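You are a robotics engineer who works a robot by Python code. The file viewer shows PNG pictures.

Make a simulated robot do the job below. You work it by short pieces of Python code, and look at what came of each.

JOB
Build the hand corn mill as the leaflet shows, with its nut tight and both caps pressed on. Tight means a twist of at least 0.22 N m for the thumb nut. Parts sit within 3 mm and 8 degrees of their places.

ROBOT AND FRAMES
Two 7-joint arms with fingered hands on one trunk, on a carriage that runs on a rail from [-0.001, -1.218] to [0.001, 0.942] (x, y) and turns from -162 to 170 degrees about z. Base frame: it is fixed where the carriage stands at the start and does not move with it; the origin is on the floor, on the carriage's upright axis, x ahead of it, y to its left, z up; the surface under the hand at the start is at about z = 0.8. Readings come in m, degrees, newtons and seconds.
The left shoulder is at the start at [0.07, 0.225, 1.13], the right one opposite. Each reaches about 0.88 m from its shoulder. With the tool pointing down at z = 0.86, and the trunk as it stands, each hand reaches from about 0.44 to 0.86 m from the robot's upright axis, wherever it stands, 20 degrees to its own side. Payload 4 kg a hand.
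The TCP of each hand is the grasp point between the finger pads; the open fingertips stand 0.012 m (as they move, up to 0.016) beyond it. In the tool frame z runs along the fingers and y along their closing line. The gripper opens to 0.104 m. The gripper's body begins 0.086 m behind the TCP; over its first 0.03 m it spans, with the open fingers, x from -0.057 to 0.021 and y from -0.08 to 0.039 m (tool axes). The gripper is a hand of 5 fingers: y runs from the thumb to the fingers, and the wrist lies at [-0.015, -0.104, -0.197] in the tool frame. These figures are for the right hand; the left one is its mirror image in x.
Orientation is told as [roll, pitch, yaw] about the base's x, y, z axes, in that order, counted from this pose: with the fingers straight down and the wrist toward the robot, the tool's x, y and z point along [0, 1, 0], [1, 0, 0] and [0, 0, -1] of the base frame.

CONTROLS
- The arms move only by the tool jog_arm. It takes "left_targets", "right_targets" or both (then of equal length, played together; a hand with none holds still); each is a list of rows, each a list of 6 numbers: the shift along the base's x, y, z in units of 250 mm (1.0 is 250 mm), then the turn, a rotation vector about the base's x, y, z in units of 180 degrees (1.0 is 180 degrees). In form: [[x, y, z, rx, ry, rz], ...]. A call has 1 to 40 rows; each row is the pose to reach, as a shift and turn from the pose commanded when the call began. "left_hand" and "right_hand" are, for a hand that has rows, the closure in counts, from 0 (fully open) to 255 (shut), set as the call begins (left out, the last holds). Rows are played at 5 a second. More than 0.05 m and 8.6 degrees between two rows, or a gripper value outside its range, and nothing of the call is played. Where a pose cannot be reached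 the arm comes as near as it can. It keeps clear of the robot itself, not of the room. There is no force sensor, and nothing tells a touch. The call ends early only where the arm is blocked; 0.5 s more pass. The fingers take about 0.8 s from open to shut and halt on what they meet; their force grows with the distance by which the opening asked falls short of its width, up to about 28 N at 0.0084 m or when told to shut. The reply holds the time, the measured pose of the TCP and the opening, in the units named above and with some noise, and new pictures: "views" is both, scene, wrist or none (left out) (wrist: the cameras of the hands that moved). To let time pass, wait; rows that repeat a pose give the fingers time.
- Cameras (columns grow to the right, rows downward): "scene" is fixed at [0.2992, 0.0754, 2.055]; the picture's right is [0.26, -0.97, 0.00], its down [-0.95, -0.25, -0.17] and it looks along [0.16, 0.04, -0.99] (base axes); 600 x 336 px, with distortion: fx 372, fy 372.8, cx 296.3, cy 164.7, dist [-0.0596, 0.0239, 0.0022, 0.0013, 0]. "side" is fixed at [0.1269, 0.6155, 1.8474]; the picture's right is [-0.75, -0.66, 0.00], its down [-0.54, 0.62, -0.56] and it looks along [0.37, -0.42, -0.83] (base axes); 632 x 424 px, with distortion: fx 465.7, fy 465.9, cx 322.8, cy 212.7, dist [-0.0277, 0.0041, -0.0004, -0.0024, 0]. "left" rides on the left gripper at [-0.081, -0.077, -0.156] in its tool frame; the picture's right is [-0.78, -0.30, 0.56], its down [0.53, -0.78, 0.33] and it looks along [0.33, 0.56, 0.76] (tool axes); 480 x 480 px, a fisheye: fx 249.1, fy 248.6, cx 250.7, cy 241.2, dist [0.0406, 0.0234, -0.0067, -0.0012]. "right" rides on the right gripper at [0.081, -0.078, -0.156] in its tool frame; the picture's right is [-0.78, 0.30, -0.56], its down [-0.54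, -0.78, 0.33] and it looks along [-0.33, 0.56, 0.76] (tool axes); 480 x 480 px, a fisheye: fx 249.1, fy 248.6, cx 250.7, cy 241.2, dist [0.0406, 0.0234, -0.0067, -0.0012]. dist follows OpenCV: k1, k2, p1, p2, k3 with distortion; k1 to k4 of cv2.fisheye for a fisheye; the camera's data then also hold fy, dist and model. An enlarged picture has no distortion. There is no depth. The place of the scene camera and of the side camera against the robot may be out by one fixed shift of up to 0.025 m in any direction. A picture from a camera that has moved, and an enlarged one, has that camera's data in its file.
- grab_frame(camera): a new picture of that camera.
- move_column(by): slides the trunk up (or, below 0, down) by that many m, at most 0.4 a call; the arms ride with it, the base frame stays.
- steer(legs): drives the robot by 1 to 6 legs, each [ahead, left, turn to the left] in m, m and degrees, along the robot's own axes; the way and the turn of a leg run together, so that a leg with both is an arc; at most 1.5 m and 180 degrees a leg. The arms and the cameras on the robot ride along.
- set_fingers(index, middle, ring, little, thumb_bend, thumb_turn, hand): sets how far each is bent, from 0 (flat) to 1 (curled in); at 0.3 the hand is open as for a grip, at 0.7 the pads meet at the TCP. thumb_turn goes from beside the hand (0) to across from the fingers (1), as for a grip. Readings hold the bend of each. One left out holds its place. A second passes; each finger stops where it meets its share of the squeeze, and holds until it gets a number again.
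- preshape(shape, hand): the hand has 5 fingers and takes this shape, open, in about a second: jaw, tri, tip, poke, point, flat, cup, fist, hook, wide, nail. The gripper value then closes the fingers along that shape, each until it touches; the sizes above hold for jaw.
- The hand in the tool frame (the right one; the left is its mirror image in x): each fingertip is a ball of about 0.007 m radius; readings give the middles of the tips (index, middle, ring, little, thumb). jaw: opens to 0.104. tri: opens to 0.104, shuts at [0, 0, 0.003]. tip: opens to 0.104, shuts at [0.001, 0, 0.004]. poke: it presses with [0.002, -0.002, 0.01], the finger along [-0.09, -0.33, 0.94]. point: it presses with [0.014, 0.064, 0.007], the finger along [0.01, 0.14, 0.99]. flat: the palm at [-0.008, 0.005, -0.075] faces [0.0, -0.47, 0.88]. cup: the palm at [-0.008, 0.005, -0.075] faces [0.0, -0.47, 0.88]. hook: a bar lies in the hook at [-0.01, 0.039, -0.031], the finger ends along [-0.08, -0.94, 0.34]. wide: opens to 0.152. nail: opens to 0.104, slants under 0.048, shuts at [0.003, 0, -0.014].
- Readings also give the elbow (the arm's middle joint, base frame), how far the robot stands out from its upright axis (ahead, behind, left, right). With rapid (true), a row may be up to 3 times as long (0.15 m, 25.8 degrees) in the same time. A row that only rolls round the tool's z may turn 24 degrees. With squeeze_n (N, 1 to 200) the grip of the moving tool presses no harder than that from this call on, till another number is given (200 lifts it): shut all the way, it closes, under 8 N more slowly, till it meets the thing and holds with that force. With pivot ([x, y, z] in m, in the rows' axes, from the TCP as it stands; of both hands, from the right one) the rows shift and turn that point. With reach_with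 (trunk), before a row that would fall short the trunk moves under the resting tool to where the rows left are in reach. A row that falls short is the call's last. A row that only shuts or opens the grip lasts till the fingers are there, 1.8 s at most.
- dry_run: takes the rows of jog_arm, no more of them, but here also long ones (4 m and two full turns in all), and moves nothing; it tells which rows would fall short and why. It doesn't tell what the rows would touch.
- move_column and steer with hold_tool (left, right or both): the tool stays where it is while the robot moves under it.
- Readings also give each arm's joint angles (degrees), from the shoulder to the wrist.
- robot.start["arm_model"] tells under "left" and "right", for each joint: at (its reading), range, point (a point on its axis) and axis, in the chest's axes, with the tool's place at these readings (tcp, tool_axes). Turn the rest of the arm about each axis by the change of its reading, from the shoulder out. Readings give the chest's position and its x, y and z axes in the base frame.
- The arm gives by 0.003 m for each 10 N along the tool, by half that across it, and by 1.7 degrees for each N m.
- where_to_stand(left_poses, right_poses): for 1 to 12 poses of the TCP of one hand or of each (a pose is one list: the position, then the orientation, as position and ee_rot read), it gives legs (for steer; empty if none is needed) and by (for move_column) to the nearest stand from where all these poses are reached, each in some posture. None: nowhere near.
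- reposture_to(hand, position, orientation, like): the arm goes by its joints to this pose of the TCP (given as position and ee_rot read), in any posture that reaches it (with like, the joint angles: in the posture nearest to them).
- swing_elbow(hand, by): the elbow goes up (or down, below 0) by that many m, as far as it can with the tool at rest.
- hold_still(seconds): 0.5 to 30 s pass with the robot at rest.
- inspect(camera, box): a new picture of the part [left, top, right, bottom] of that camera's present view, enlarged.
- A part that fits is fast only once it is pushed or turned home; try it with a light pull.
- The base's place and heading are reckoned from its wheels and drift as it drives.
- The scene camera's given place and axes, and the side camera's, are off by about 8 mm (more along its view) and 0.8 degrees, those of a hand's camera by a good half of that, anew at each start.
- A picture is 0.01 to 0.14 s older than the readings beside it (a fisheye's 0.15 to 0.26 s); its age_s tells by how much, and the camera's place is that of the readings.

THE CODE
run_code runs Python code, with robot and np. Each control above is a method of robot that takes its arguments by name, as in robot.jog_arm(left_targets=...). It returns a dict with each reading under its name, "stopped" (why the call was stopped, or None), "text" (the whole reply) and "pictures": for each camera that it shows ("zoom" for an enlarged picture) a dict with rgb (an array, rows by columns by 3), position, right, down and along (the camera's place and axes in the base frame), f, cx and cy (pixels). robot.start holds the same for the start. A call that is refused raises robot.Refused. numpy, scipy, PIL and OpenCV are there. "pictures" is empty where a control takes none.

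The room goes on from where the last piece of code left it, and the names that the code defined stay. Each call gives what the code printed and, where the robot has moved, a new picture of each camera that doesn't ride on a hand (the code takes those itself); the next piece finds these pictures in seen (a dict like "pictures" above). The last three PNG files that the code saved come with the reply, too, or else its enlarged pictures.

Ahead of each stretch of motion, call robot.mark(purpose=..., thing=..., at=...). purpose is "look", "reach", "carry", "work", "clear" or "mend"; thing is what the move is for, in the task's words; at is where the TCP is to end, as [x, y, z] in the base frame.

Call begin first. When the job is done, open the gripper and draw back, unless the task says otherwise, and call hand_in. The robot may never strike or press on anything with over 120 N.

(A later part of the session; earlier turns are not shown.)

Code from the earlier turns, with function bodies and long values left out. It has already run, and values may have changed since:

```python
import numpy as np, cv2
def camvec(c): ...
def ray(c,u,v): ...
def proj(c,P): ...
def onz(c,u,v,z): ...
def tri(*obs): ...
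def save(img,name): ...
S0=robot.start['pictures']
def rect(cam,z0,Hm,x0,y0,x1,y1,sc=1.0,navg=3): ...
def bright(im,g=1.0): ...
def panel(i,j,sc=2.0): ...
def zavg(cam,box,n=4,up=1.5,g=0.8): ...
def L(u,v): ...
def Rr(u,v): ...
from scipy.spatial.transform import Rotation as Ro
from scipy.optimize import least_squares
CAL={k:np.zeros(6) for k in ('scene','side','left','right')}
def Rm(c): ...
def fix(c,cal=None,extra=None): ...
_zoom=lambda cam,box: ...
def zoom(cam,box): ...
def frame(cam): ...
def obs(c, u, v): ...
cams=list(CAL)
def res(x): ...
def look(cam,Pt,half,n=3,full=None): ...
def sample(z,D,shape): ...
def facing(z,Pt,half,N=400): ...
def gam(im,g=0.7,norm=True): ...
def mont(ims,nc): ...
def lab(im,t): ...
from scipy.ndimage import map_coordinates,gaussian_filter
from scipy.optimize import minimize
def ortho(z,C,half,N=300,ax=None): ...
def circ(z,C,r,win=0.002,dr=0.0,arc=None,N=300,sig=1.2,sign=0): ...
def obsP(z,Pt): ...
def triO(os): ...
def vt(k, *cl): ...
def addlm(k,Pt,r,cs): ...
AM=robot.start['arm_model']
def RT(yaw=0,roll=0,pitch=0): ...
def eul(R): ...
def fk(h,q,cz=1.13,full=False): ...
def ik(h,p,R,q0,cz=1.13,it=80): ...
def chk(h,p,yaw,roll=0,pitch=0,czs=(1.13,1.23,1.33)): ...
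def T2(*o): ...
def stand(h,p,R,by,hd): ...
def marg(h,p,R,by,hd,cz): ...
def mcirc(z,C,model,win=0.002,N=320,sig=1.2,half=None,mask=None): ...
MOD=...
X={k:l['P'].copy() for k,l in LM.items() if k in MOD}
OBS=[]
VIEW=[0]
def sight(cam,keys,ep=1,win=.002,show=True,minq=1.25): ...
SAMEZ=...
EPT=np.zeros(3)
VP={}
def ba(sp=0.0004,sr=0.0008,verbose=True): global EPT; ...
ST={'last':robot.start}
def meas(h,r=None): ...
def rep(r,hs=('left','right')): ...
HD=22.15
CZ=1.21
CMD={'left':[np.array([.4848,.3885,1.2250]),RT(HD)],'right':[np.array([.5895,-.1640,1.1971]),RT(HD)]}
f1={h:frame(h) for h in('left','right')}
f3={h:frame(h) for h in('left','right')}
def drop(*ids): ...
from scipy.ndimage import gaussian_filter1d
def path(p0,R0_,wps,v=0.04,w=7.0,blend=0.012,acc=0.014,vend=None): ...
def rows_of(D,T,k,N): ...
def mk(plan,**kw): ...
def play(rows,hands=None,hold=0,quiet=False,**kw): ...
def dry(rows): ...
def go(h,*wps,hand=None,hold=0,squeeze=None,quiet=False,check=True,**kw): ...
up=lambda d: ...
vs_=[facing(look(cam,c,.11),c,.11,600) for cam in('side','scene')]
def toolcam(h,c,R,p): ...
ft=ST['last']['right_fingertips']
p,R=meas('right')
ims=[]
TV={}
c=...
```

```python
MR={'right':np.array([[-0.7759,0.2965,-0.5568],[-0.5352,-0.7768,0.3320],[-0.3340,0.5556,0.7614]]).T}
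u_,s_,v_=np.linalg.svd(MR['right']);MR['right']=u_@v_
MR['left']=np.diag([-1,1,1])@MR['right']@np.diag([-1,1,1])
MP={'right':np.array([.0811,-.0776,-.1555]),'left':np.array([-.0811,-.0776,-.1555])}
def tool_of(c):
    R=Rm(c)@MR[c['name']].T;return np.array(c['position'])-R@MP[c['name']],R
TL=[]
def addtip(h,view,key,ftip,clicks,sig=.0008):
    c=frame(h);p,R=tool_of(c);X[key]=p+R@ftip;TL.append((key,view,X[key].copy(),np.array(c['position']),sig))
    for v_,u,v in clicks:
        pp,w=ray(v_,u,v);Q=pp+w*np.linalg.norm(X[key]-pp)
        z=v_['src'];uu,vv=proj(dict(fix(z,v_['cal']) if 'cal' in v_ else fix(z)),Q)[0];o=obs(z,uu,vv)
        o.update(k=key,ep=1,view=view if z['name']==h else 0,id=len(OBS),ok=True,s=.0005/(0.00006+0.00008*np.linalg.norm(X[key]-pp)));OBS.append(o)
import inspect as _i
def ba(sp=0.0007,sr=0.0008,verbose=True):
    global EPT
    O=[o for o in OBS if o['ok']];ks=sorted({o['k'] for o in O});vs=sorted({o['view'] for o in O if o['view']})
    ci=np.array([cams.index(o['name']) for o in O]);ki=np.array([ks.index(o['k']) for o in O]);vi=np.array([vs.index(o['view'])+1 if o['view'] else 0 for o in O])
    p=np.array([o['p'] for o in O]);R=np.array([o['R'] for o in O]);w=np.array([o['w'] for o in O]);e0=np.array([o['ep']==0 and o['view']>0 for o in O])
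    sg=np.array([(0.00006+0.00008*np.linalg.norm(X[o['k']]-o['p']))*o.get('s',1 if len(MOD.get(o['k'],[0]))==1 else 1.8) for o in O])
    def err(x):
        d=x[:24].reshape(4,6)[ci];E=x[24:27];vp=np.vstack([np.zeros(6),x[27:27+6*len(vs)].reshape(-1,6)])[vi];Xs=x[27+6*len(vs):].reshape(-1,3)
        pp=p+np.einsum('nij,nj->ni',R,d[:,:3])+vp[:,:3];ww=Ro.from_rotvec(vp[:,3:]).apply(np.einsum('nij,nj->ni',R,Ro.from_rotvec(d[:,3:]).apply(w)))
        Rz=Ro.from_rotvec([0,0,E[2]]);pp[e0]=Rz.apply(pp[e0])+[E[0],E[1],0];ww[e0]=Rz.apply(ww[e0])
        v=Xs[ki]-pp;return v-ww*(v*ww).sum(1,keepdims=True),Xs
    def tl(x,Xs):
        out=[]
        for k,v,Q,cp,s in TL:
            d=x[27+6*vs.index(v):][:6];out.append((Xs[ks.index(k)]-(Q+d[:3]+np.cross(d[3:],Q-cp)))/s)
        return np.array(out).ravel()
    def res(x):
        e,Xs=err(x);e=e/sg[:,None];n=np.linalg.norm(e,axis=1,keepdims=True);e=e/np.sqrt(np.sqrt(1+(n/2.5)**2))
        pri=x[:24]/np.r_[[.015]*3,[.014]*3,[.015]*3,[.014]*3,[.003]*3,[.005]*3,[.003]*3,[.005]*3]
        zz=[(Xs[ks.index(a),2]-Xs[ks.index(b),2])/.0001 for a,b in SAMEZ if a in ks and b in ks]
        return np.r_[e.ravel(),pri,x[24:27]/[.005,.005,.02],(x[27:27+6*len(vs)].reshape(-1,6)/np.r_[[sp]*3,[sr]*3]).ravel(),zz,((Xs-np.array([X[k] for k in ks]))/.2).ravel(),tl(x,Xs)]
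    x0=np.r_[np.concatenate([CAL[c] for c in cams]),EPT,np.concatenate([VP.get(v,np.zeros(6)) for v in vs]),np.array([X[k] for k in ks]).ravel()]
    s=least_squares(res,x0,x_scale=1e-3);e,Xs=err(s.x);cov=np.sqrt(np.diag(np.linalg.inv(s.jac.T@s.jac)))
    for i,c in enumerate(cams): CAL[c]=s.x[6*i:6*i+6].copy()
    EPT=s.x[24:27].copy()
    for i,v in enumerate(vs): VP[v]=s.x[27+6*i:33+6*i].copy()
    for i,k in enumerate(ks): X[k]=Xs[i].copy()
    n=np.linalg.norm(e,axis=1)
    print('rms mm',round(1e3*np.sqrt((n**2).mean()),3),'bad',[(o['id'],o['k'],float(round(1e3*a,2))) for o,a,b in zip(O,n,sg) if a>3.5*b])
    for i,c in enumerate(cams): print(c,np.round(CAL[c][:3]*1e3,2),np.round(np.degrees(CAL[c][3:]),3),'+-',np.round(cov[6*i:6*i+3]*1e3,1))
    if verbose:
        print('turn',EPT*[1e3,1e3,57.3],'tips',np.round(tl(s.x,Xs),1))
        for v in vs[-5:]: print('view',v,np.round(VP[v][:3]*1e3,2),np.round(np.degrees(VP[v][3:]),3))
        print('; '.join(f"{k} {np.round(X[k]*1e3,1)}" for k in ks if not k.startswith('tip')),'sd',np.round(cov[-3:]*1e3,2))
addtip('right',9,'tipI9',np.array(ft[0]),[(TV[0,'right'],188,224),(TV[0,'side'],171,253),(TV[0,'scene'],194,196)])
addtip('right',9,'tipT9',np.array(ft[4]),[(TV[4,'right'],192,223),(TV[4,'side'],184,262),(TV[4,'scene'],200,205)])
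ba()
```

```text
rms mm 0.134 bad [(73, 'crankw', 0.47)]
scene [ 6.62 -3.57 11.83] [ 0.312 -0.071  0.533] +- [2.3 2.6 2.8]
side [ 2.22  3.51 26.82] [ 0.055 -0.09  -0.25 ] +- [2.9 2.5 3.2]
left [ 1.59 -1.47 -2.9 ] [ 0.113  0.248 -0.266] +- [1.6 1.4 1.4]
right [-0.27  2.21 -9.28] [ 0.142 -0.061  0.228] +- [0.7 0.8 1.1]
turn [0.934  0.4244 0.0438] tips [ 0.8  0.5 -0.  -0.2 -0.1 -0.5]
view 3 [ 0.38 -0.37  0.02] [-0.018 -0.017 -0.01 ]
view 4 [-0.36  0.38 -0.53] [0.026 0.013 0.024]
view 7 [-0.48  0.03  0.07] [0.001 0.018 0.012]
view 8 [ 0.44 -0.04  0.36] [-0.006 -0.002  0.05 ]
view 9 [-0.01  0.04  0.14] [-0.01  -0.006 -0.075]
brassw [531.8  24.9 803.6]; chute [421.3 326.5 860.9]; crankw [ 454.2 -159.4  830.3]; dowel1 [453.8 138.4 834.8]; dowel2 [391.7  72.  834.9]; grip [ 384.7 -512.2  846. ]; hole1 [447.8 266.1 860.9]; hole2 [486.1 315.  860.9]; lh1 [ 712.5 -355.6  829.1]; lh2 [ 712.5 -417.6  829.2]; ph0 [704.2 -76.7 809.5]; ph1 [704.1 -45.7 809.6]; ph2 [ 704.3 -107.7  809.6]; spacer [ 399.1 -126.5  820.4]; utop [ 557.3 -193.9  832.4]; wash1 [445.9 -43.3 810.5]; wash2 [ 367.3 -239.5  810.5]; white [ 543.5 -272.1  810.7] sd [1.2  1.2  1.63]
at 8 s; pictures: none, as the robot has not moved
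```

```python
go('right',(X['dowel1']+up(.04),RT(0,15)),hand=170,hold=1)
ims=sight('right','spacer wash1 brassw dowel1 dowel2 hole1 hole2 chute'.split(),win=.003)
ft=ST['last']['right_fingertips'];print(ft)
p,R=tool_of(frame('right'));ims2=[]
for i in(0,4):
    for cam in('right','side'):
        c=p+R@ft[i];v_=facing(look(cam,c,.019),c,.019,380);TV[i,cam]=v_
        im=gam(v_['rgb'],.8).copy();cv2.circle(im,(190,190),70,(0,255,0),1);ims2.append(im)
a=mont(ims,9);b=mont(ims2,4);save(np.vstack([a[:,:1520],b]),'a.png')
```

```text
right hand would fall short: row 3, 4, 5, 6 (row 3: joint 1, 2 at its end (1 is at the shoulder); short by 0.033 m and 1.0 degrees; another posture of the arm reaches the last pose; with reach_with the robot looks for a place from which the rows are in reach)
right fingertips at the last pose, as now bent (base frame): [[0.486, 0.139, 0.871], [0.45, 0.117, 0.918], [0.447, 0.1, 0.922], [0.446, 0.087, 0.924], [0.421, 0.139, 0.872]]
Traceback (most recent call last):
  File "code22", line 2, in <module>
    go('right',(X['dowel1']+up(.04),RT(0,15)),hand=170,hold=1)
    ~~^^^^^^^^^^^^^^^^^^^^^^^^^^^^^^^^^^^^^^^^^^^^^^^^^^^^^^^^
  File "code18", line 43, in go
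    if check and not dry(rows): raise RuntimeError('out of reach')
                                ^^^^^^^^^^^^^^^^^^^^^^^^^^^^^^^^^^
RuntimeError: out of reach
at 8 s; pictures: scene, side
```

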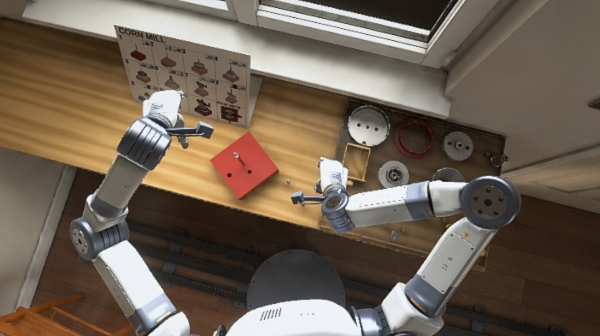

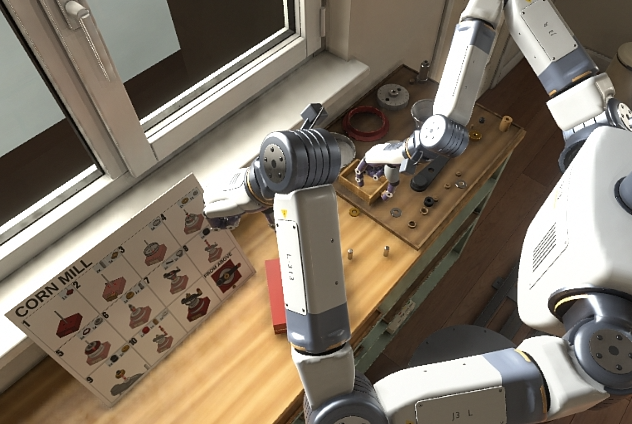

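```python
RZ=Ro.from_euler('z',HD,degrees=True).as_matrix()
def FK(h,q):
    T,R,J=fk(h,q,CZ,True);return RZ@T,RZ@R,RZ@J[3][0],RZ@J[5][0]
def IK(h,p,R,q0,it=80):
    q,e,m,el=ik(h,RZ.T@np.array(p),RZ.T@R,q0,CZ,it);return q,e,m,RZ@el
q0=np.array(ST['last']['right_joint angles']);print(FK('right',q0)[0],CMD['right'][0])
rng=np.random.default_rng(0);rg=np.array(AM['right']['range'])
for tp,tR in (([.454,.12,.96],RT(0,15)),([.47,.05,1.0],RT(5,12))):
    sols=[]
    for i in range(40):
        q,e,m,el=IK('right',tp,tR,rng.uniform(rg[:,0]*.8,rg[:,1]*.8),it=16 if i%2 else 60)
        q,e,m,el=IK('right',tp,tR,q,it=15)
        if e<1e-3 and q[1]<100 and m>5 and all(np.abs(q-s).max()>15 for s in sols): sols.append(q)
    for q in sols:
        tr=np.array([FK('right',q0+(q-q0)*t)[0] for t in np.linspace(0,1,9)])
        print(np.round(q),np.round(FK('right',q)[2],2),'dev',np.linalg.norm(tr-np.linspace(tr[0],tr[-1],9),axis=1).max().round(2),'mid',tr[[2,4,6]].round(2).tolist())
```

```text
[0.4693 0.0501 0.9809] [0.47 0.05 0.98]
[  96.   32. -109.  130. -135.   85.  -48.] [ 0.49 -0.22  1.23] dev 0.2 mid [[0.58, -0.04, 1.09], [0.52, -0.01, 1.08], [0.39, 0.12, 1.0]]
[  12.  -13.  -24.  130.  155.  108. -145.] [ 0.2  -0.07  0.89] dev 0.33 mid [[0.46, 0.0, 1.04], [0.56, -0.06, 1.17], [0.62, -0.14, 1.05]]
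[ 84.  34. -97. 130.  40. -93. 124.] [ 0.48 -0.23  1.18] dev 0.33 mid [[0.59, -0.18, 1.04], [0.56, -0.2, 0.96], [0.52, -0.02, 0.93]]
[  14.   -9.  -26.  130.  -22. -109.   39.] [ 0.22 -0.09  0.89] dev 0.37 mid [[0.6, -0.17, 1.03], [0.58, -0.27, 0.94], [0.52, -0.13, 0.86]]
[  58.   32.  -71.  130.   28. -106.  105.] [ 0.45 -0.24  1.06] dev 0.33 mid [[0.59, -0.17, 1.03], [0.57, -0.23, 0.96], [0.53, -0.08, 0.91]]
[  83.   50.  -87.  137. -134.   91.  -72.] [ 0.46 -0.32  1.18] dev 0.17 mid [[0.56, -0.01, 1.1], [0.5, -0.02, 1.11], [0.41, 0.05, 1.03]]
[ 79.  50. -83. 137.  46. -93. 106.] [ 0.46 -0.32  1.17] dev 0.29 mid [[0.58, -0.16, 1.05], [0.56, -0.21, 1.01], [0.52, -0.08, 0.97]]
[ 125.   38. -133.  137. -127.   65.  -50.] [ 0.44 -0.28  1.36] dev 0.21 mid [[0.59, -0.07, 1.11], [0.53, -0.01, 1.12], [0.38, 0.12, 1.07]]
[  66.   47.  -69.  137. -138.   99.  -81.] [ 0.45 -0.32  1.12] dev 0.15 mid [[0.54, 0.01, 1.09], [0.49, -0.01, 1.1], [0.41, 0.04, 1.02]]
at 8 s; pictures: none, as the robot has not moved
```

```python
def segd(P_,a,b):
    t=np.clip((P_-a)@(b-a)/((b-a)@(b-a)+1e-12),0,1);return np.linalg.norm(P_-(a+np.outer(t,b-a)),axis=1)
for tp,tR in (([.5,-.03,1.0],RT(5,12)),([.5,-.06,1.02],RT(5,12)),([.49,-.03,1.0],RT(20,15))):
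  for qs in ([79,50,-83,137,46,-93,106],[110,55,-110,137,50,-70,130],[50,50,-55,137,46,-100,90]):
    q,e,m,el=IK('right',tp,tR,qs,it=15)
    F=[FK('right',q0+(q-q0)*t) for t in np.linspace(0,1,21)];tr=np.array([f[0] for f in F])
    print(tp,np.round(q),round(e,4),np.round(el,2),'dev',segd(tr,tr[0],tr[-1]).max().round(3),'minz',tr[:,2].min().round(3),'maxx',tr[:,0].max().round(2),'tilt',max(np.degrees(np.arccos(-f[1][2,2])) for f in F).round())
```

```text
[0.5, -0.03, 1.0] [ 78.  68. -82. 140.  48. -80.  95.] 0.0 [ 0.4  -0.42  1.18] dev 0.208 minz 0.981 maxx 0.57 tilt 18.0
[0.5, -0.03, 1.0] [ 112.   66. -119.  140.   50.  -70.  104.] 0.0 [ 0.4  -0.41  1.26] dev 0.219 minz 0.981 maxx 0.57 tilt 27.0
[0.5, -0.03, 1.0] [ 49.  63. -49. 140.  45. -90.  85.] 0.0 [ 0.39 -0.4   1.11] dev 0.192 minz 0.981 maxx 0.57 tilt 14.0
[0.5, -0.06, 1.02] [ 80.  75. -79. 141.  53. -78.  90.] 0.0 [ 0.37 -0.44  1.2 ] dev 0.178 minz 0.981 maxx 0.57 tilt 16.0
[0.5, -0.06, 1.02] [ 116.   74. -119.  141.   54.  -70.   96.] 0.0 [ 0.37 -0.44  1.25] dev 0.196 minz 0.981 maxx 0.57 tilt 24.0
[0.5, -0.06, 1.02] [ 48.  70. -44. 141.  51. -87.  83.] 0.0 [ 0.37 -0.43  1.14] dev 0.154 minz 0.981 maxx 0.57 tilt 13.0
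[0.49, -0.03, 1.0] [ 77.  76. -82. 139.  54. -64.  77.] 0.0 [ 0.37 -0.44  1.19] dev 0.197 minz 0.981 maxx 0.57 tilt 18.0
[0.49, -0.03, 1.0] [ 113.   74. -121.  139.   54.  -55.   84.] 0.0 [ 0.37 -0.44  1.24] dev 0.218 minz 0.981 maxx 0.57 tilt 26.0
[0.49, -0.03, 1.0] [ 45.  71. -46. 139.  54. -72.  71.] 0.0 [ 0.36 -0.44  1.13] dev 0.17 minz 0.981 maxx 0.56 tilt 15.0
at 8 s; pictures: none, as the robot has not moved
```

```python
robot.mark(purpose='reach',thing='dowel pin',at=[X['dowel1'][0],X['dowel1'][1],0.831])
r=robot.reposture_to(hand='right',position=[.5,-.05,1.01],orientation=[12,0,5],like=[52,68,-50,141,49,-87,85])
CMD['right']=[np.array([.5,-.05,1.01]),RT(5,12)];rep(r,['right']);print(r['chest position'])
for yw in (0,10,20):
    print(yw,dry(mk({'right':[(X['dowel1']+up(.04),RT(yw,15)),(X['dowel1'],None),(X['dowel1']+up(.08),None),(X['hole1']+up(.05),RT(yw-5,15)),(X['hole1']+up(.01),None)]})))
```

```text
t=12.2 right p [ 500.1  -50.3 1011.4] rot [12.0, 0.0, 4.9] err [ 0.1 -0.3  1.4] [-0.   0.  -0.1] open 0.0506 q [ 49  68 -47 141  48 -88  84] el [ 0.37 -0.43  1.13]
[0.0003, -0.0004, 1.2101]
0 True
10 True
20 True
at 12 s; pictures: scene, side
```

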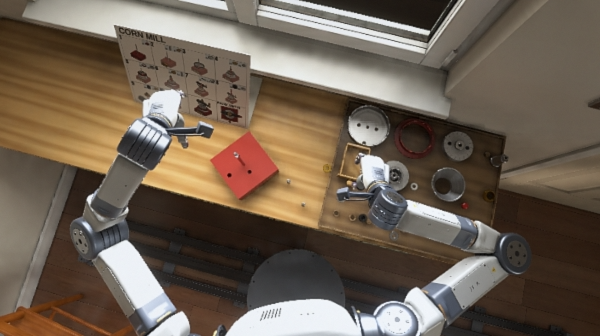

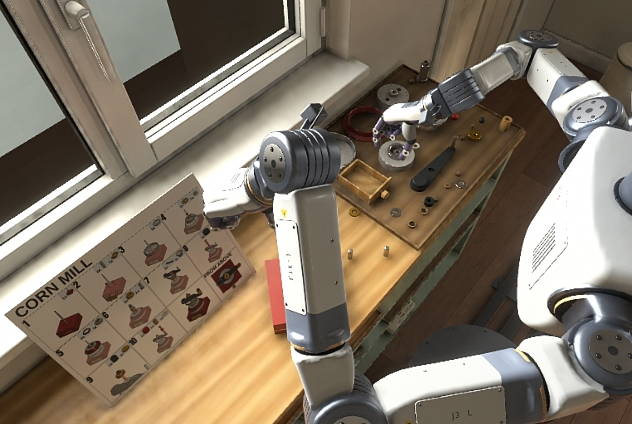

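```python
ims=sight('right','spacer wash1 wash2 crankw brassw dowel1 dowel2 hole1 hole2 chute'.split(),win=.004,minq=1.8)
go('right',(X['dowel1']+[0,-.03,.09],RT(0,15)),(X['dowel1']+up(.04),RT(0,15)),hand=170,hold=1)
ims+=sight('right','wash1 brassw dowel1 dowel2 hole1 hole2 chute'.split(),win=.004,minq=1.8)
ft=ST['last']['right_fingertips'];print(ft)
p,R=tool_of(frame('right'));ims2=[]
for i in(0,4):
    for cam in('right','side'):
        c=p+R@ft[i];v_=facing(look(cam,c,.019),c,.019,380);TV[i,cam]=v_
        im=gam(v_['rgb'],.8).copy();cv2.circle(im,(190,190),70,(0,255,0),1);ims2.append(im)
a=mont(ims,9);b=mont(ims2,4);save(np.vstack([a[:,:1520],b]),'a.png')
```

```text
t=14.6 right p [452.3 139.5 873.4] rot [14.8, 0.2, 0.2] err [-1.5  1.1 -1.4] [-0.2  0.2  0.2] open 0.033 q [ 45  29 -72 122  14 -98 101] el [ 0.41 -0.24  1.  ]
[[0.0009, 0.0237, 0.0035], [-0.0089, -0.0043, -0.0469], [-0.0253, -0.0071, -0.0555], [-0.0371, -0.0076, -0.0622], [-0.0001, -0.0245, 0.0026]]
at 15 s; pictures: scene, side, a.png
```

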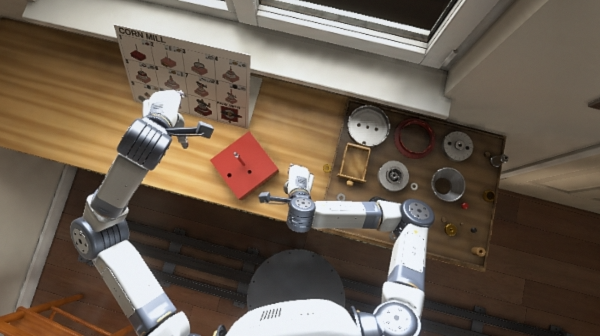

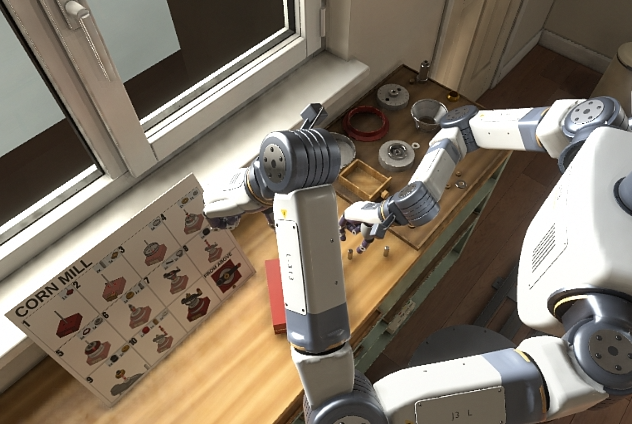

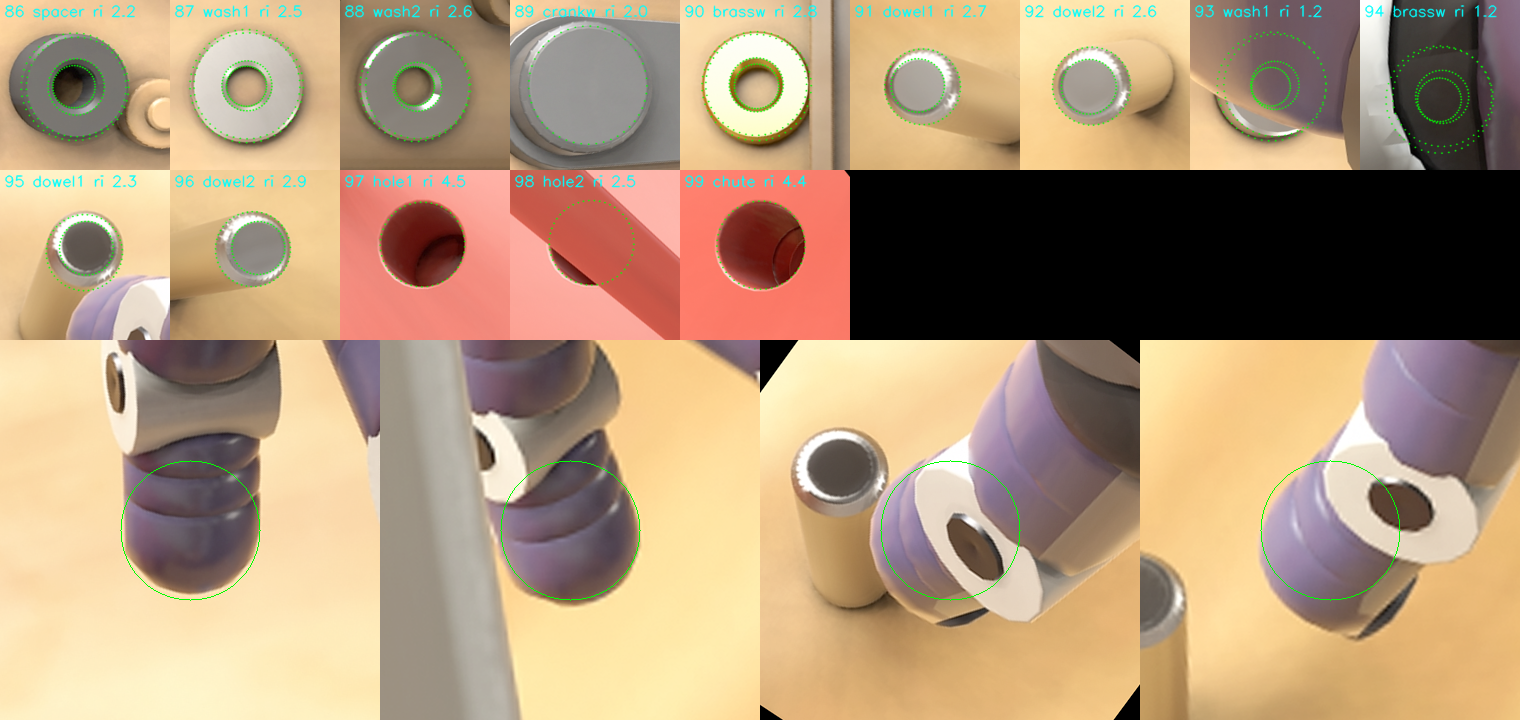

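```python
drop(98);OBS[95]['s']=4
addtip('right',VIEW[0],'tipI11',np.array(ft[0]),[(TV[0,'right'],192,187),(TV[0,'side'],187,194)])
addtip('right',VIEW[0],'tipT11',np.array(ft[4]),[(TV[4,'right'],194,202),(TV[4,'side'],200,205)],sig=.0012)
ba()
def truetool(h,view=None):
    c=frame(h);p,R=tool_of(c);d=VP[view or VIEW[0]];dR=Ro.from_rotvec(d[3:]).as_matrix();cp=np.array(c['position'])
    return cp+d[:3]+dR@(p-cp),dR@R
p,R=truetool('right');print('true',p*1e3,eul(R),'cmd',CMD['right'][0]*1e3,'read',meas('right')[0]*1e3,'fk',FK('right',ST['last']['right_joint angles'])[0]*1e3)
```

```text
rms mm 0.149 bad [(73, 'crankw', 0.33)]
scene [ 6.33 -3.61 13.63] [ 0.339 -0.07   0.6  ] +- [2.1 2.4 2.2]
side [ 1.97  3.81 28.89] [ 0.098 -0.086 -0.183] +- [2.7 2.3 2.5]
left [ 1.7  -2.03 -3.06] [ 0.157  0.26  -0.229] +- [1.5 1.3 1.3]
right [-0.25  2.15 -9.41] [ 0.158 -0.035  0.286] +- [0.5 0.6 1. ]
turn [0.7237 1.598  0.0331] tips [ 0.7  0.5  0.2 -0.2  0.  -0.4  0.7 -0.2  0.1 -0.6  0.2 -0.3]
view 7 [-0.46  0.17 -0.02] [0.007 0.017 0.009]
view 8 [0.29 0.46 0.26] [0.012 0.004 0.038]
view 9 [0.32 0.44 0.62] [ 0.003 -0.014 -0.103]
view 10 [ 0.31 -1.38 -0.28] [-0.042 -0.011  0.005]
view 11 [-0.5   0.31 -0.11] [0.003 0.005 0.035]
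brassw [531.9  25.5 805.1]; chute [422.  326.3 862.5]; crankw [ 454.3 -158.3  831.6]; dowel1 [454.1 138.8 836.3]; dowel2 [392.2  72.7 836.3]; grip [ 384.6 -510.   847.2]; hole1 [448.4 266.1 862.5]; hole2 [486.6 314.8 862.5]; lh1 [ 711.6 -354.2  830.7]; lh2 [ 711.6 -416.   830.8]; ph0 [703.7 -76.  811.3]; ph1 [703.7 -45.1 811.3]; ph2 [ 703.7 -107.   811.3]; spacer [ 399.3 -125.4  821.8]; utop [ 557.1 -192.7  833.8]; wash1 [446.2 -42.5 811.9]; wash2 [ 367.5 -238.   811.9]; white [ 543.2 -270.8  812.1] sd [1.04 0.93 1.29]
true [452.6222 139.0339 874.8107] [14.8873  0.2688  0.1903] cmd [453.7527 138.4159 874.8455] read [452.3 139.5 873.4] fk [452.4999 138.8701 875.2448]
at 15 s; pictures: none, as the robot has not moved
```

```python
LOG=[]
def est(h):
    """tool pose fused from the camera's place, the reading and the joints"""
    r=ST['last'];pc,Rc=tool_of(frame(h));pm,Rr_=meas(h);pf,Rf,_,_=FK(h,r[h+'_joint angles'])
    return (pc+pm+pf)/3,Rc,(pc,pm,pf)
PINCH=np.array([.0005,0,.0035])
bias=p-CMD['right'][0]
tgt=X['dowel1']+up(-.0075)-CMD['right'][1]@PINCH
go('right',(tgt-bias+up(.012),None),(tgt-bias,None),v=.02,blend=.004)
print('est',(est('right')[0]-tgt)*1e3)
def grip(h,c=255,squeeze=None,n=1,quiet=False):
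    r=play({h:np.zeros((n,6))},{h:c},quiet=quiet,**({'squeeze_n':squeeze} if squeeze else {}))
    if not quiet: print('  tips',r[h+'_fingertips'][0],r[h+'_fingertips'][4],r[h+'_bend'])
    return r
grip('right',255,15)
def snap(Pt,half,camlist,N=420,g=.8):
    out={}
    for cam in camlist:
        out[cam]=facing(look(cam,Pt,half),Pt,half,N);out[cam]['vis']=gam(out[cam]['rgb'],g).copy()
    return out
def draw(v_,Q,col=(0,255,0),rad=14):
    for u,v in proj(v_,Q):
        if abs(u)<5000 and abs(v)<5000: cv2.circle(v_['vis'],(int(round(u*16)),int(round(v*16))),rad,col,-1,cv2.LINE_AA,4)
def ring(C,r,n=40,ax=None):
    t=np.linspace(0,2*np.pi,n,endpoint=False);a,b=(np.array([1.,0,0]),np.array([0,1.,0])) if ax is None else (np.cross(ax,[0,1.,0])/np.linalg.norm(np.cross(ax,[0,1.,0])),np.cross(ax,np.cross(ax,[0,1.,0]))/np.linalg.norm(np.cross(ax,[0,1.,0])))
    return np.array(C)+r*(np.outer(np.cos(t),a)+np.outer(np.sin(t),b))
def show(s,name='a.png',nc=None): save(mont([v['vis'] for v in s.values()],nc or len(s)),name)
s=snap(X['dowel1']+up(-.015),.03,['right','side'])
for v_ in s.values(): draw(v_,ring(X['dowel1'],.0042,16));draw(v_,ring(X['dowel1']+up(-.0342),.006,16))
show(s)
```

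```text
t=15.6 right p [454.6 137.2 830.3] rot [14.8, 0.1, 0.2] err [-0.7  0.4 -1.8] [-0.2  0.1  0.2] open 0.033 q [ 42  29 -74 117  10 -91 102] el [ 0.4  -0.24  0.98]
est [ 1.4832  0.5817 -1.0949]
t=17.3 right p [454.4 137.  830.3] rot [14.8, 0.1, 0.2] err [-0.9  0.2 -1.8] [-0.2  0.1  0.2] open 0.0073 q [ 42  29 -74 117  10 -91 102] el [ 0.4  -0.24  0.98]
  tips [0.0043, 0.0119, 0.0035] [-0.0008, -0.0085, 0.0032] [0.66, 0.96, 0.98, 0.99, 0.69, 1.0]
at 17 s; pictures: scene, side, a.png
```

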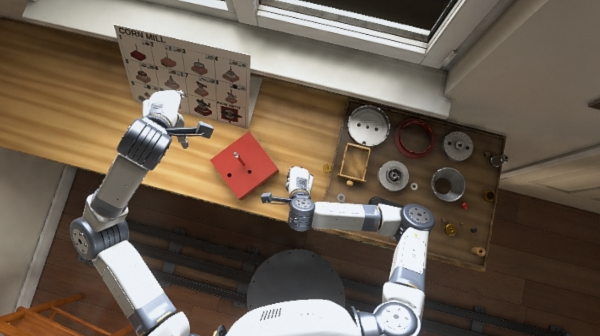

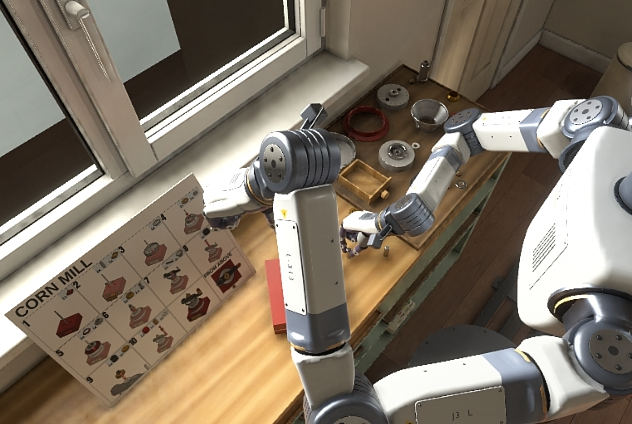

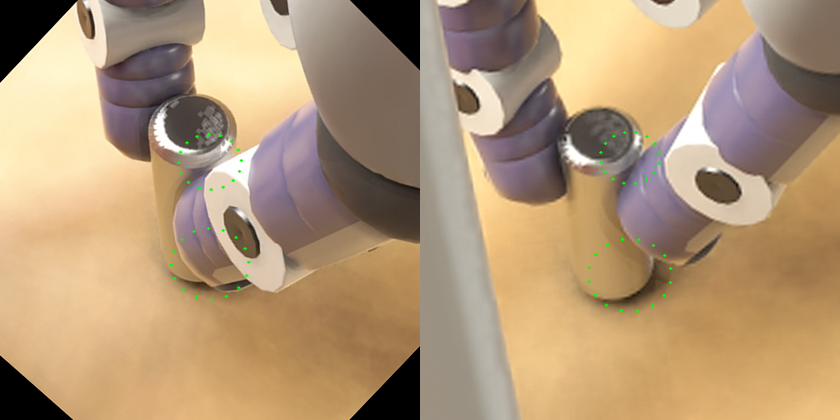

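```python
top,e=tri((s['right'],194,123),(s['side'],600-420,133));print('top',top*1e3,e)
p,R,al=est('right');print(np.array(al)*1e3)
pc,Rc=tool_of(frame('right'))
# on the plane z of the top, in the hand camera alone
t2=onz(s['right'],194,123,X['dowel1'][2]);print('tool frame top',Rc.T@(t2-pc)*1e3,'contact',Rc.T@(t2+up(-.0085)-pc)*1e3, 'side only',onz(s['side'],180,133,X['dowel1'][2])*1e3)
ft=ST['last']['right_fingertips']
s=snap(top+up(-.012),.026,['right','side','scene'],N=520)
for v_ in s.values():
    draw(v_,ring(t2,.0042,16));draw(v_,ring(t2+up(-.0342),.006,16))
    for i in(0,4):
        u,v=proj(v_,pc+Rc@ft[i])[0];cv2.circle(v_['vis'],(int(u),int(v)),70,(255,0,0),1)
show(s)
```

```text
top [459.2645 138.762  838.1984] [0.0001, 0.0001]
[[456.1316 138.1269 831.8809]
 [454.4    137.     830.3   ]
 [455.887  138.5403 830.8855]]
tool frame top [ 1.3132  4.1347 -4.2734] contact [-0.8821  4.1732  3.9382] side only [459.8141 137.9336 836.3297]
at 17 s; pictures: a.png
```

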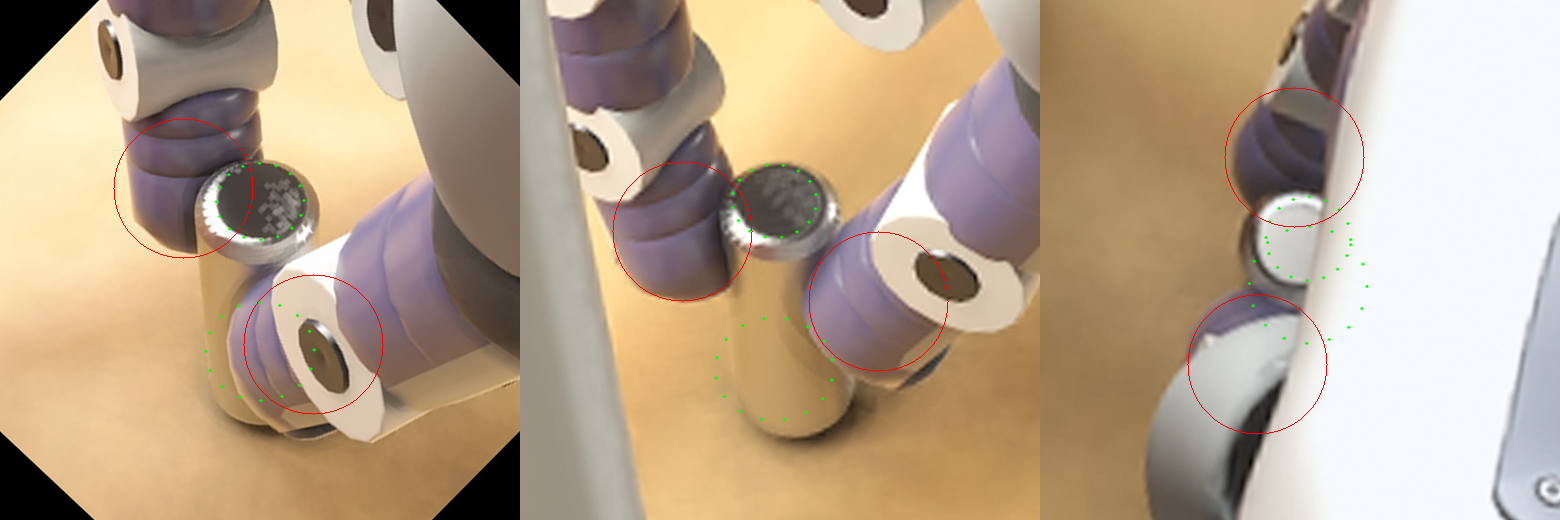

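```python
pR=CMD['right'][0];off=top-pR;off[2]=0
dest=X['hole1']-off;dest[2]=pR[2]+(X['hole1'][2]-.8003)+.009
robot.mark(purpose='carry',thing='dowel pin',at=(dest-up(.022)).tolist())
rows=mk({'right':[(pR+up(.085),None),(dest+up(.016),None),(dest,None)],'left':[([.42,.46,1.02],RT(-10))]},v=.03)
assert dry(rows);play(rows,{'left':170},hold=1)
print(ST['last']['right_fingertips'][0::4])
ims=sight('left','hole1 hole2 chute dowel2'.split(),win=.004,minq=1.8);vL=VIEW[0]
ims+=sight('side','hole1 hole2 chute'.split(),win=.004,minq=1.8)
ims+=sight('right','hole1 hole2 chute'.split(),win=.004,minq=1.8);vR=VIEW[0]
s=snap(X['hole1']+up(.02),.035,['right','left','side'],N=510)
save(np.vstack([mont(ims,9),mont([v['vis'] for v in s.values()],3)]),'a.png')
```

```text
t=19.9 right p [443.4 262.9 902.1] rot [15.0, 0.1, 0.1] err [-1.  -1.3 -1.2] [-0.   0.1  0.1] open 0.0062 q [  52    8  -73  103   14 -101  101] el [ 0.41 -0.11  1.01]
t=19.9 left p [ 421.1  463.8 1020.3] rot [0.1, 0.1, -9.7] err [1.1 3.8 0.3] [0.1 0.1 0.3] open 0.0338 q [ 57  60 -46 106  74 -71   6] el [0.02 0.56 1.12]
[[0.0038, 0.0106, 0.0039], [-0.0008, -0.0085, 0.0032]]
at 20 s; pictures: scene, side, a.png
```

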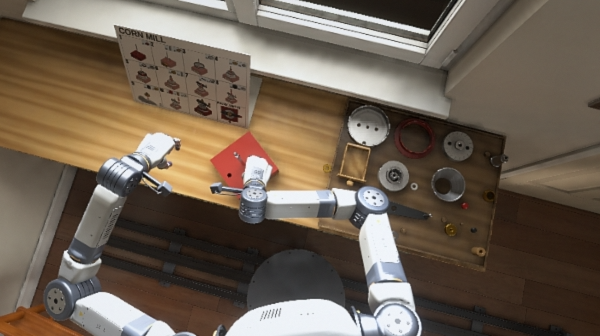

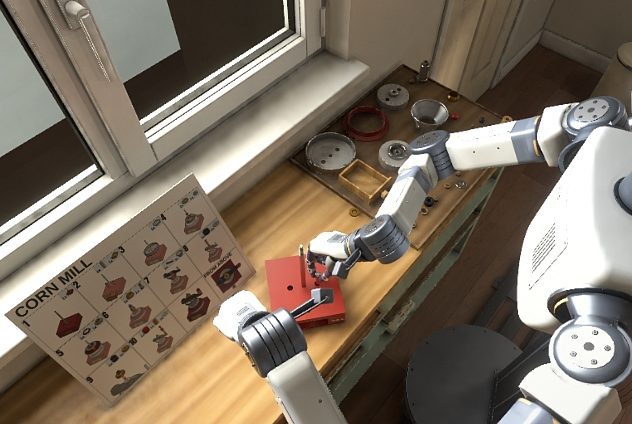

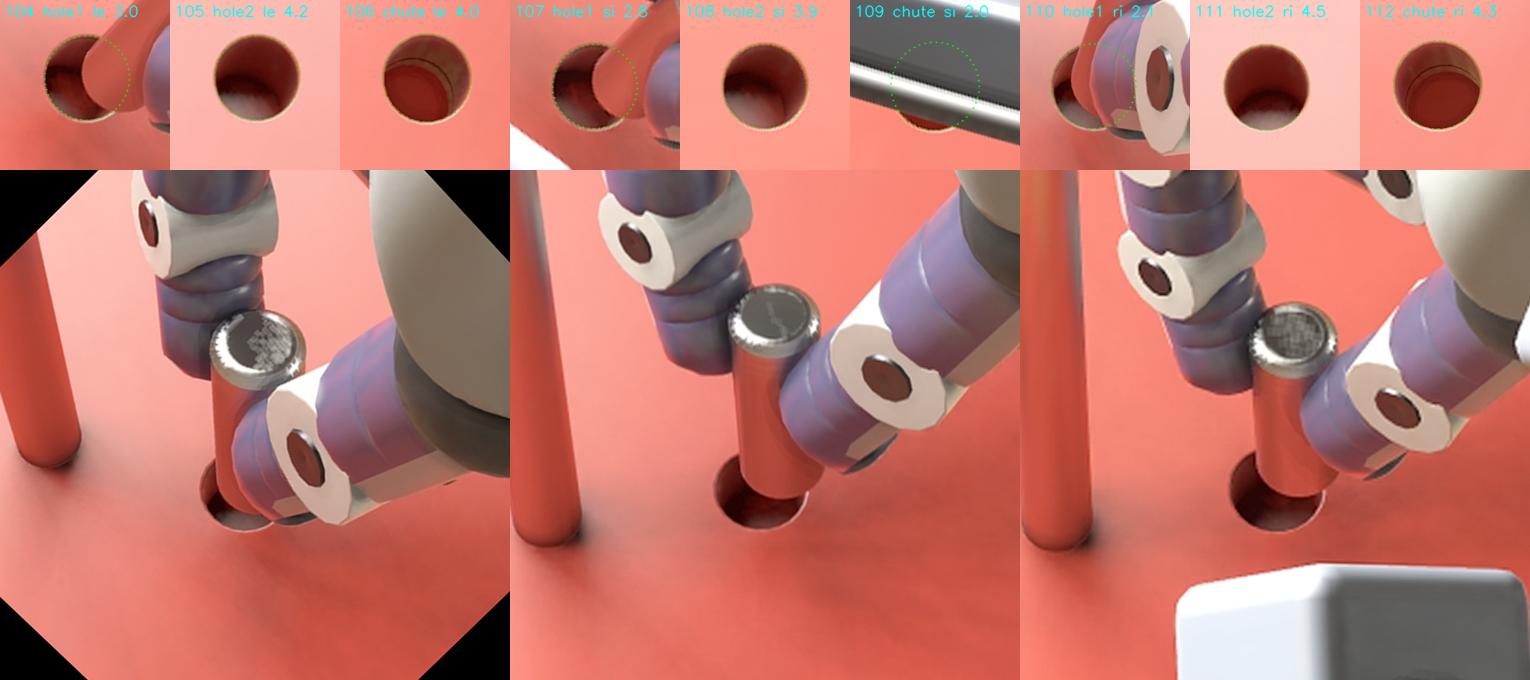

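```python
VPOS={}
def regview(h,v=None): VPOS[(h,)+tuple(np.round(frame(h)['position'],4))]=v or VIEW[0]
def fix(c,cal=None,extra=None):
    if 'src' in c: return c
    d=CAL[c['name']];R=Rm(c);o=dict(c);o['position']=np.array(c['position'])+R@d[:3]
    R=R@Ro.from_rotvec(d[3:]).as_matrix()
    v=VPOS.get((c['name'],)+tuple(np.round(c['position'],4)))
    if v in VP: o['position']=o['position']+VP[v][:3];R=Ro.from_rotvec(VP[v][3:]).as_matrix()@R
    o['right'],o['down'],o['along']=R.T
    return o
_sight=sight
def sight(cam,keys,**kw):
    if isinstance(keys,str): keys=keys.split()
    kw.setdefault('minq',1.8);kw.setdefault('win',.004)
    ims=_sight(cam,keys,**kw)
    if cam in('left','right'): regview(cam)
    return ims
regview('left',vL);regview('right',vR);drop(109);OBS[110]['s']=2
ba(verbose=False);print(VP[vL]*1e3,VP[vR]*1e3,X['hole1'],X['hole2'],X['chute'])
def contour(v_,C,ax,model,n=60):
    """points and image tangents. model rows: ('c',r,dz,arc) circle, arc=(centre,half) from the far side; ('s',r,z0,z1) sides"""
    ax=ax/np.linalg.norm(ax);d=C-v_['position'];a=d-ax*(d@ax);D=np.linalg.norm(a);a/=D;b=np.cross(ax,a);Q=[];T=[]
    for m in model:
        if m[0]=='c':
            arcs=[(0,178)] if len(m)<4 or m[3] is None else (m[3] if isinstance(m[3],list) else [m[3]])
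            t=np.concatenate([np.radians(np.linspace(c-h,c+h,max(5,int(n*h/180)))) for c,h in arcs])
            Q.append(C+ax*m[2]+m[1]*(np.outer(np.cos(t),a)+np.outer(np.sin(t),b)));T.append(np.outer(-np.sin(t),a)+np.outer(np.cos(t),b))
        else:
            z=np.linspace(m[2],m[3],n//3);c=min(m[1]/D,.99)
            for sg in(1,-1): Q.append(C+np.outer(z,ax)+m[1]*(-c*a+sg*np.sqrt(1-c*c)*b));T.append(np.tile(ax,(len(z),1)))
    return np.vstack(Q),np.vstack(T)
def axv(t): v=np.array([t[0],t[1],1.]);return v/np.linalg.norm(v)
def fitrev(views,C,model,tilt=(0,0),free=(1,1,1,1,1),sigs=(4,2,1.2),step=.0007,models=None,grid=0):
    x=np.r_[C,tilt].astype(float);fr=np.array(free,bool);sc_=np.array([step]*3+[.03]*2);vs=list(views.items())
    for it,sig in enumerate(sigs):
        G=[]
        for k,v_ in vs:
            g=np.sqrt(v_['rgb'].astype(float)+4);G.append(([gaussian_filter(g[...,i],sig,order=(0,1))*sig for i in range(3)],[gaussian_filter(g[...,i],sig,order=(1,0))*sig for i in range(3)]))
        def score(y):
            xx=x.copy();xx[fr]+=y*sc_[fr];tot=0
            for (k,v_),(gx,gy) in zip(vs,G):
                Q,T=contour(v_,xx[:3],axv(xx[3:]),(models or {}).get(k,model));uv=proj(v_,Q);tt=proj(v_,Q+T*1e-4)-uv;tt/=np.linalg.norm(tt,axis=1,keepdims=True)+1e-12
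                m=np.stack([map_coordinates(gx[i],uv.T[::-1],order=1)*tt[:,1]-map_coordinates(gy[i],uv.T[::-1],order=1)*tt[:,0] for i in range(3)])
                tot+=np.sqrt(np.sqrt((m**2).sum(0))+.03).mean()
            return -tot
        nf=fr.sum();y0=np.zeros(nf)
        if grid and it==0:
            cand=np.vstack([y0,np.random.default_rng(1).uniform(-1,1,(500,nf))*np.array([grid/step]*3+[1,1])[fr]]);y0=cand[np.argmin([score(c) for c in cand])]
        o=minimize(score,y0,method='Nelder-Mead',options=dict(initial_simplex=np.vstack([y0,y0+np.eye(nf)*sig/3]),xatol=.02,fatol=1e-4,maxfev=500));x[fr]+=o.x*sc_[fr]
    for k,v_ in vs: draw(v_,contour(v_,x[:3],axv(x[3:]),(models or {}).get(k,model),40)[0])
    return x[:3],axv(x[3:])
DOW=[('c',.0042,0),('c',.006,-.0018,(180,110)),('s',.006,-.003,-.033),('c',.006,-.0342,(180,80))]
t0,e=tri((s['right'],257,171),(s['left'],775-510,144),(s['side'],1293-1020,158))
s=snap(X['hole1']+up(.025),.028,['right','left','side'],N=500)
C,ax=fitrev(s,t0,DOW,tilt=(.06,.02));bot=C-ax*.036
print('top',C*1e3,'axis',ax,'bottom-hole',(bot-X['hole1'])*1e3,'top-hole',(C-X['hole1'])*1e3)
show(s)
```

```text
rms mm 0.152 bad [(73, 'crankw', 0.35)]
scene [ 5.48 -3.32 13.01] [ 0.361 -0.03   0.612] +- [1.9 2.3 1.7]
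side [ 1.62  4.17 27.83] [ 0.113 -0.087 -0.152] +- [2.4 1.9 1.8]
left [ 1.86 -1.13 -3.07] [ 0.217  0.228 -0.249] +- [1.1 1.  1.1]
right [-0.3   2.23 -9.47] [0.163 0.006 0.286] +- [0.5 0.6 0.9]
[-0.5075  0.2535 -0.289   0.1263  0.2291 -0.0252] [-0.1587 -0.8965  0.7335 -0.2762 -0.0587 -0.068 ] [0.4486 0.2664 0.8618] [0.4869 0.3152 0.8619] [0.4223 0.3266 0.8618]
top [445.3678 266.7224 912.3351] axis [ 0.0406 -0.0012  0.9992] bottom-hole [-4.6976  0.3531 14.5225] top-hole [-3.2344  0.3089 50.4927]
at 20 s; pictures: a.png
```

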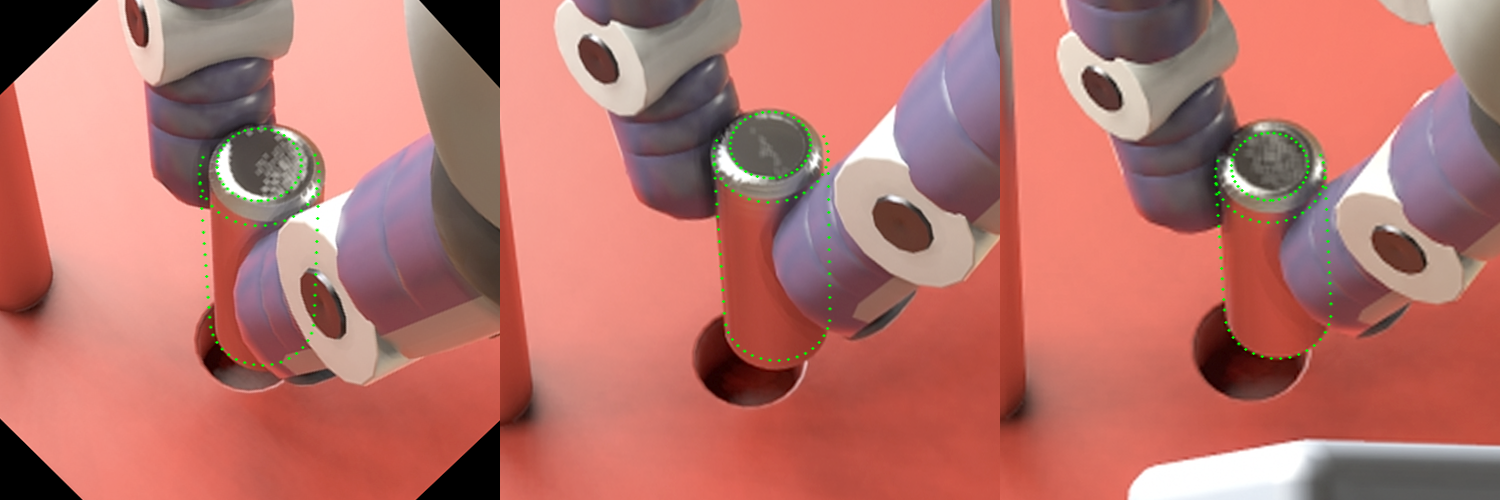

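```python
t0,e=tri((s['right'],267,164),(s['left'],269,145),(s['side'],270,159));print(t0*1e3,e)
def reset(s,g=.8):
    for v_ in s.values(): v_['vis']=gam(v_['rgb'],g).copy()
reset(s);C,ax=fitrev(s,t0,DOW,tilt=(.05,.0),sigs=(2,1.2),step=.0003);bot=C-ax*.036
print('top',C*1e3,'axis',ax,'bottom-hole',(bot-X['hole1'])*1e3,'top-hole',(C-X['hole1'])*1e3)
show(s)
```

```text
[446.997  265.0075 908.7315] [0.0002, 0.0001, 0.0003]
top [447.6754 264.827  907.7322] axis [ 0.0837 -0.032   0.996 ] bottom-hole [-3.939  -0.4329 10.0345] top-hole [-0.9267 -1.5865 45.8897]
at 20 s; pictures: a.png
```

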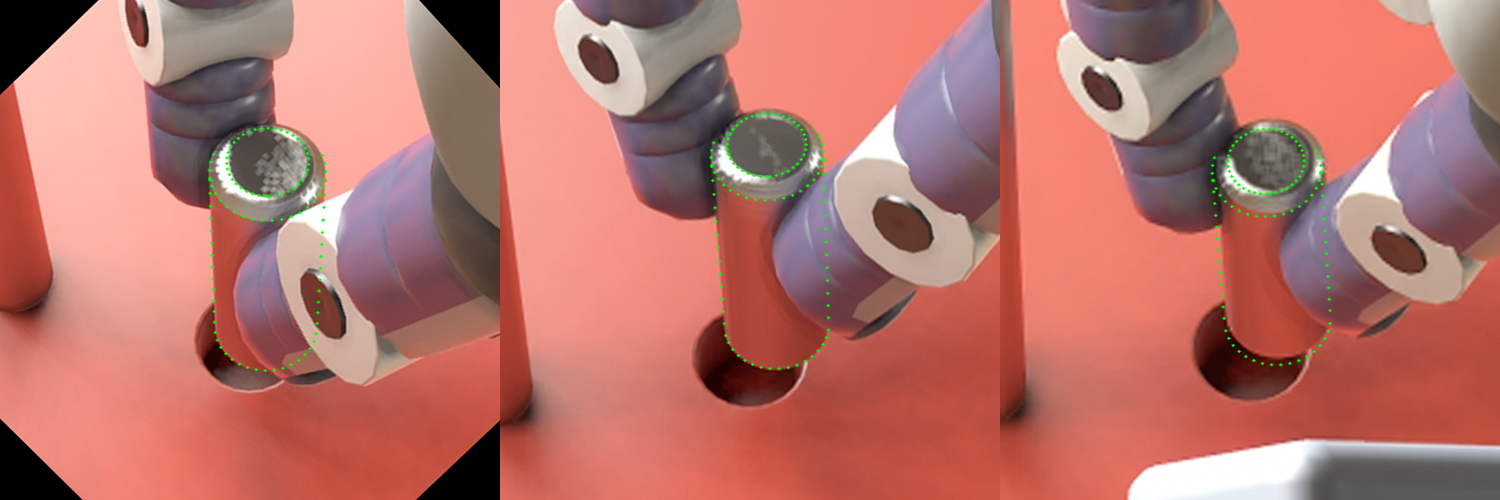

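```python
def rot_to(ax,yaw=0):
    v=np.cross(ax,[0,0,1.]);n=np.linalg.norm(v);Rr_=Ro.from_rotvec(v/max(n,1e-9)*np.arcsin(n)).as_matrix()
    return Ro.from_euler('z',yaw,degrees=True).as_matrix()@Rr_
def align(h,Pp,Pt,ax=(0,0,1.),yaw=0):
    """commanded pose that takes the held point Pp to Pt and stands the axis upright"""
    p,R=CMD[h];dR=rot_to(np.array(ax),yaw);return np.array(Pt)+dR@(p-np.array(Pp)),dR@R
p1,R1=align('right',bot,X['hole1'],ax)
go('right',(p1+up(.003),R1),(p1+up(-.012),R1),v=.006,w=3,blend=.001,hold=1)
s=snap(X['hole1']+up(.012),.028,['right','left'],N=450)
for v_ in s.values(): draw(v_,ring(X['hole1']+up(.024),.0042,16));draw(v_,ring(X['hole1'],.0066,20))
show(s);print(ST['last']['right_fingertips'][0::4])
```

```text
t=21.6 right p [446.  265.4 882.1] rot [13.5, -4.7, 0.1] err [ 0.3 -0.2  0.9] [0.3 0.1 0.1] open 0.0063 q [  52    7  -78  101    9 -100  103] el [ 0.41 -0.1   1.01]
[[0.0023, 0.0117, 0.0037], [0.0014, -0.0103, 0.0029]]
at 22 s; pictures: scene, side, a.png
```

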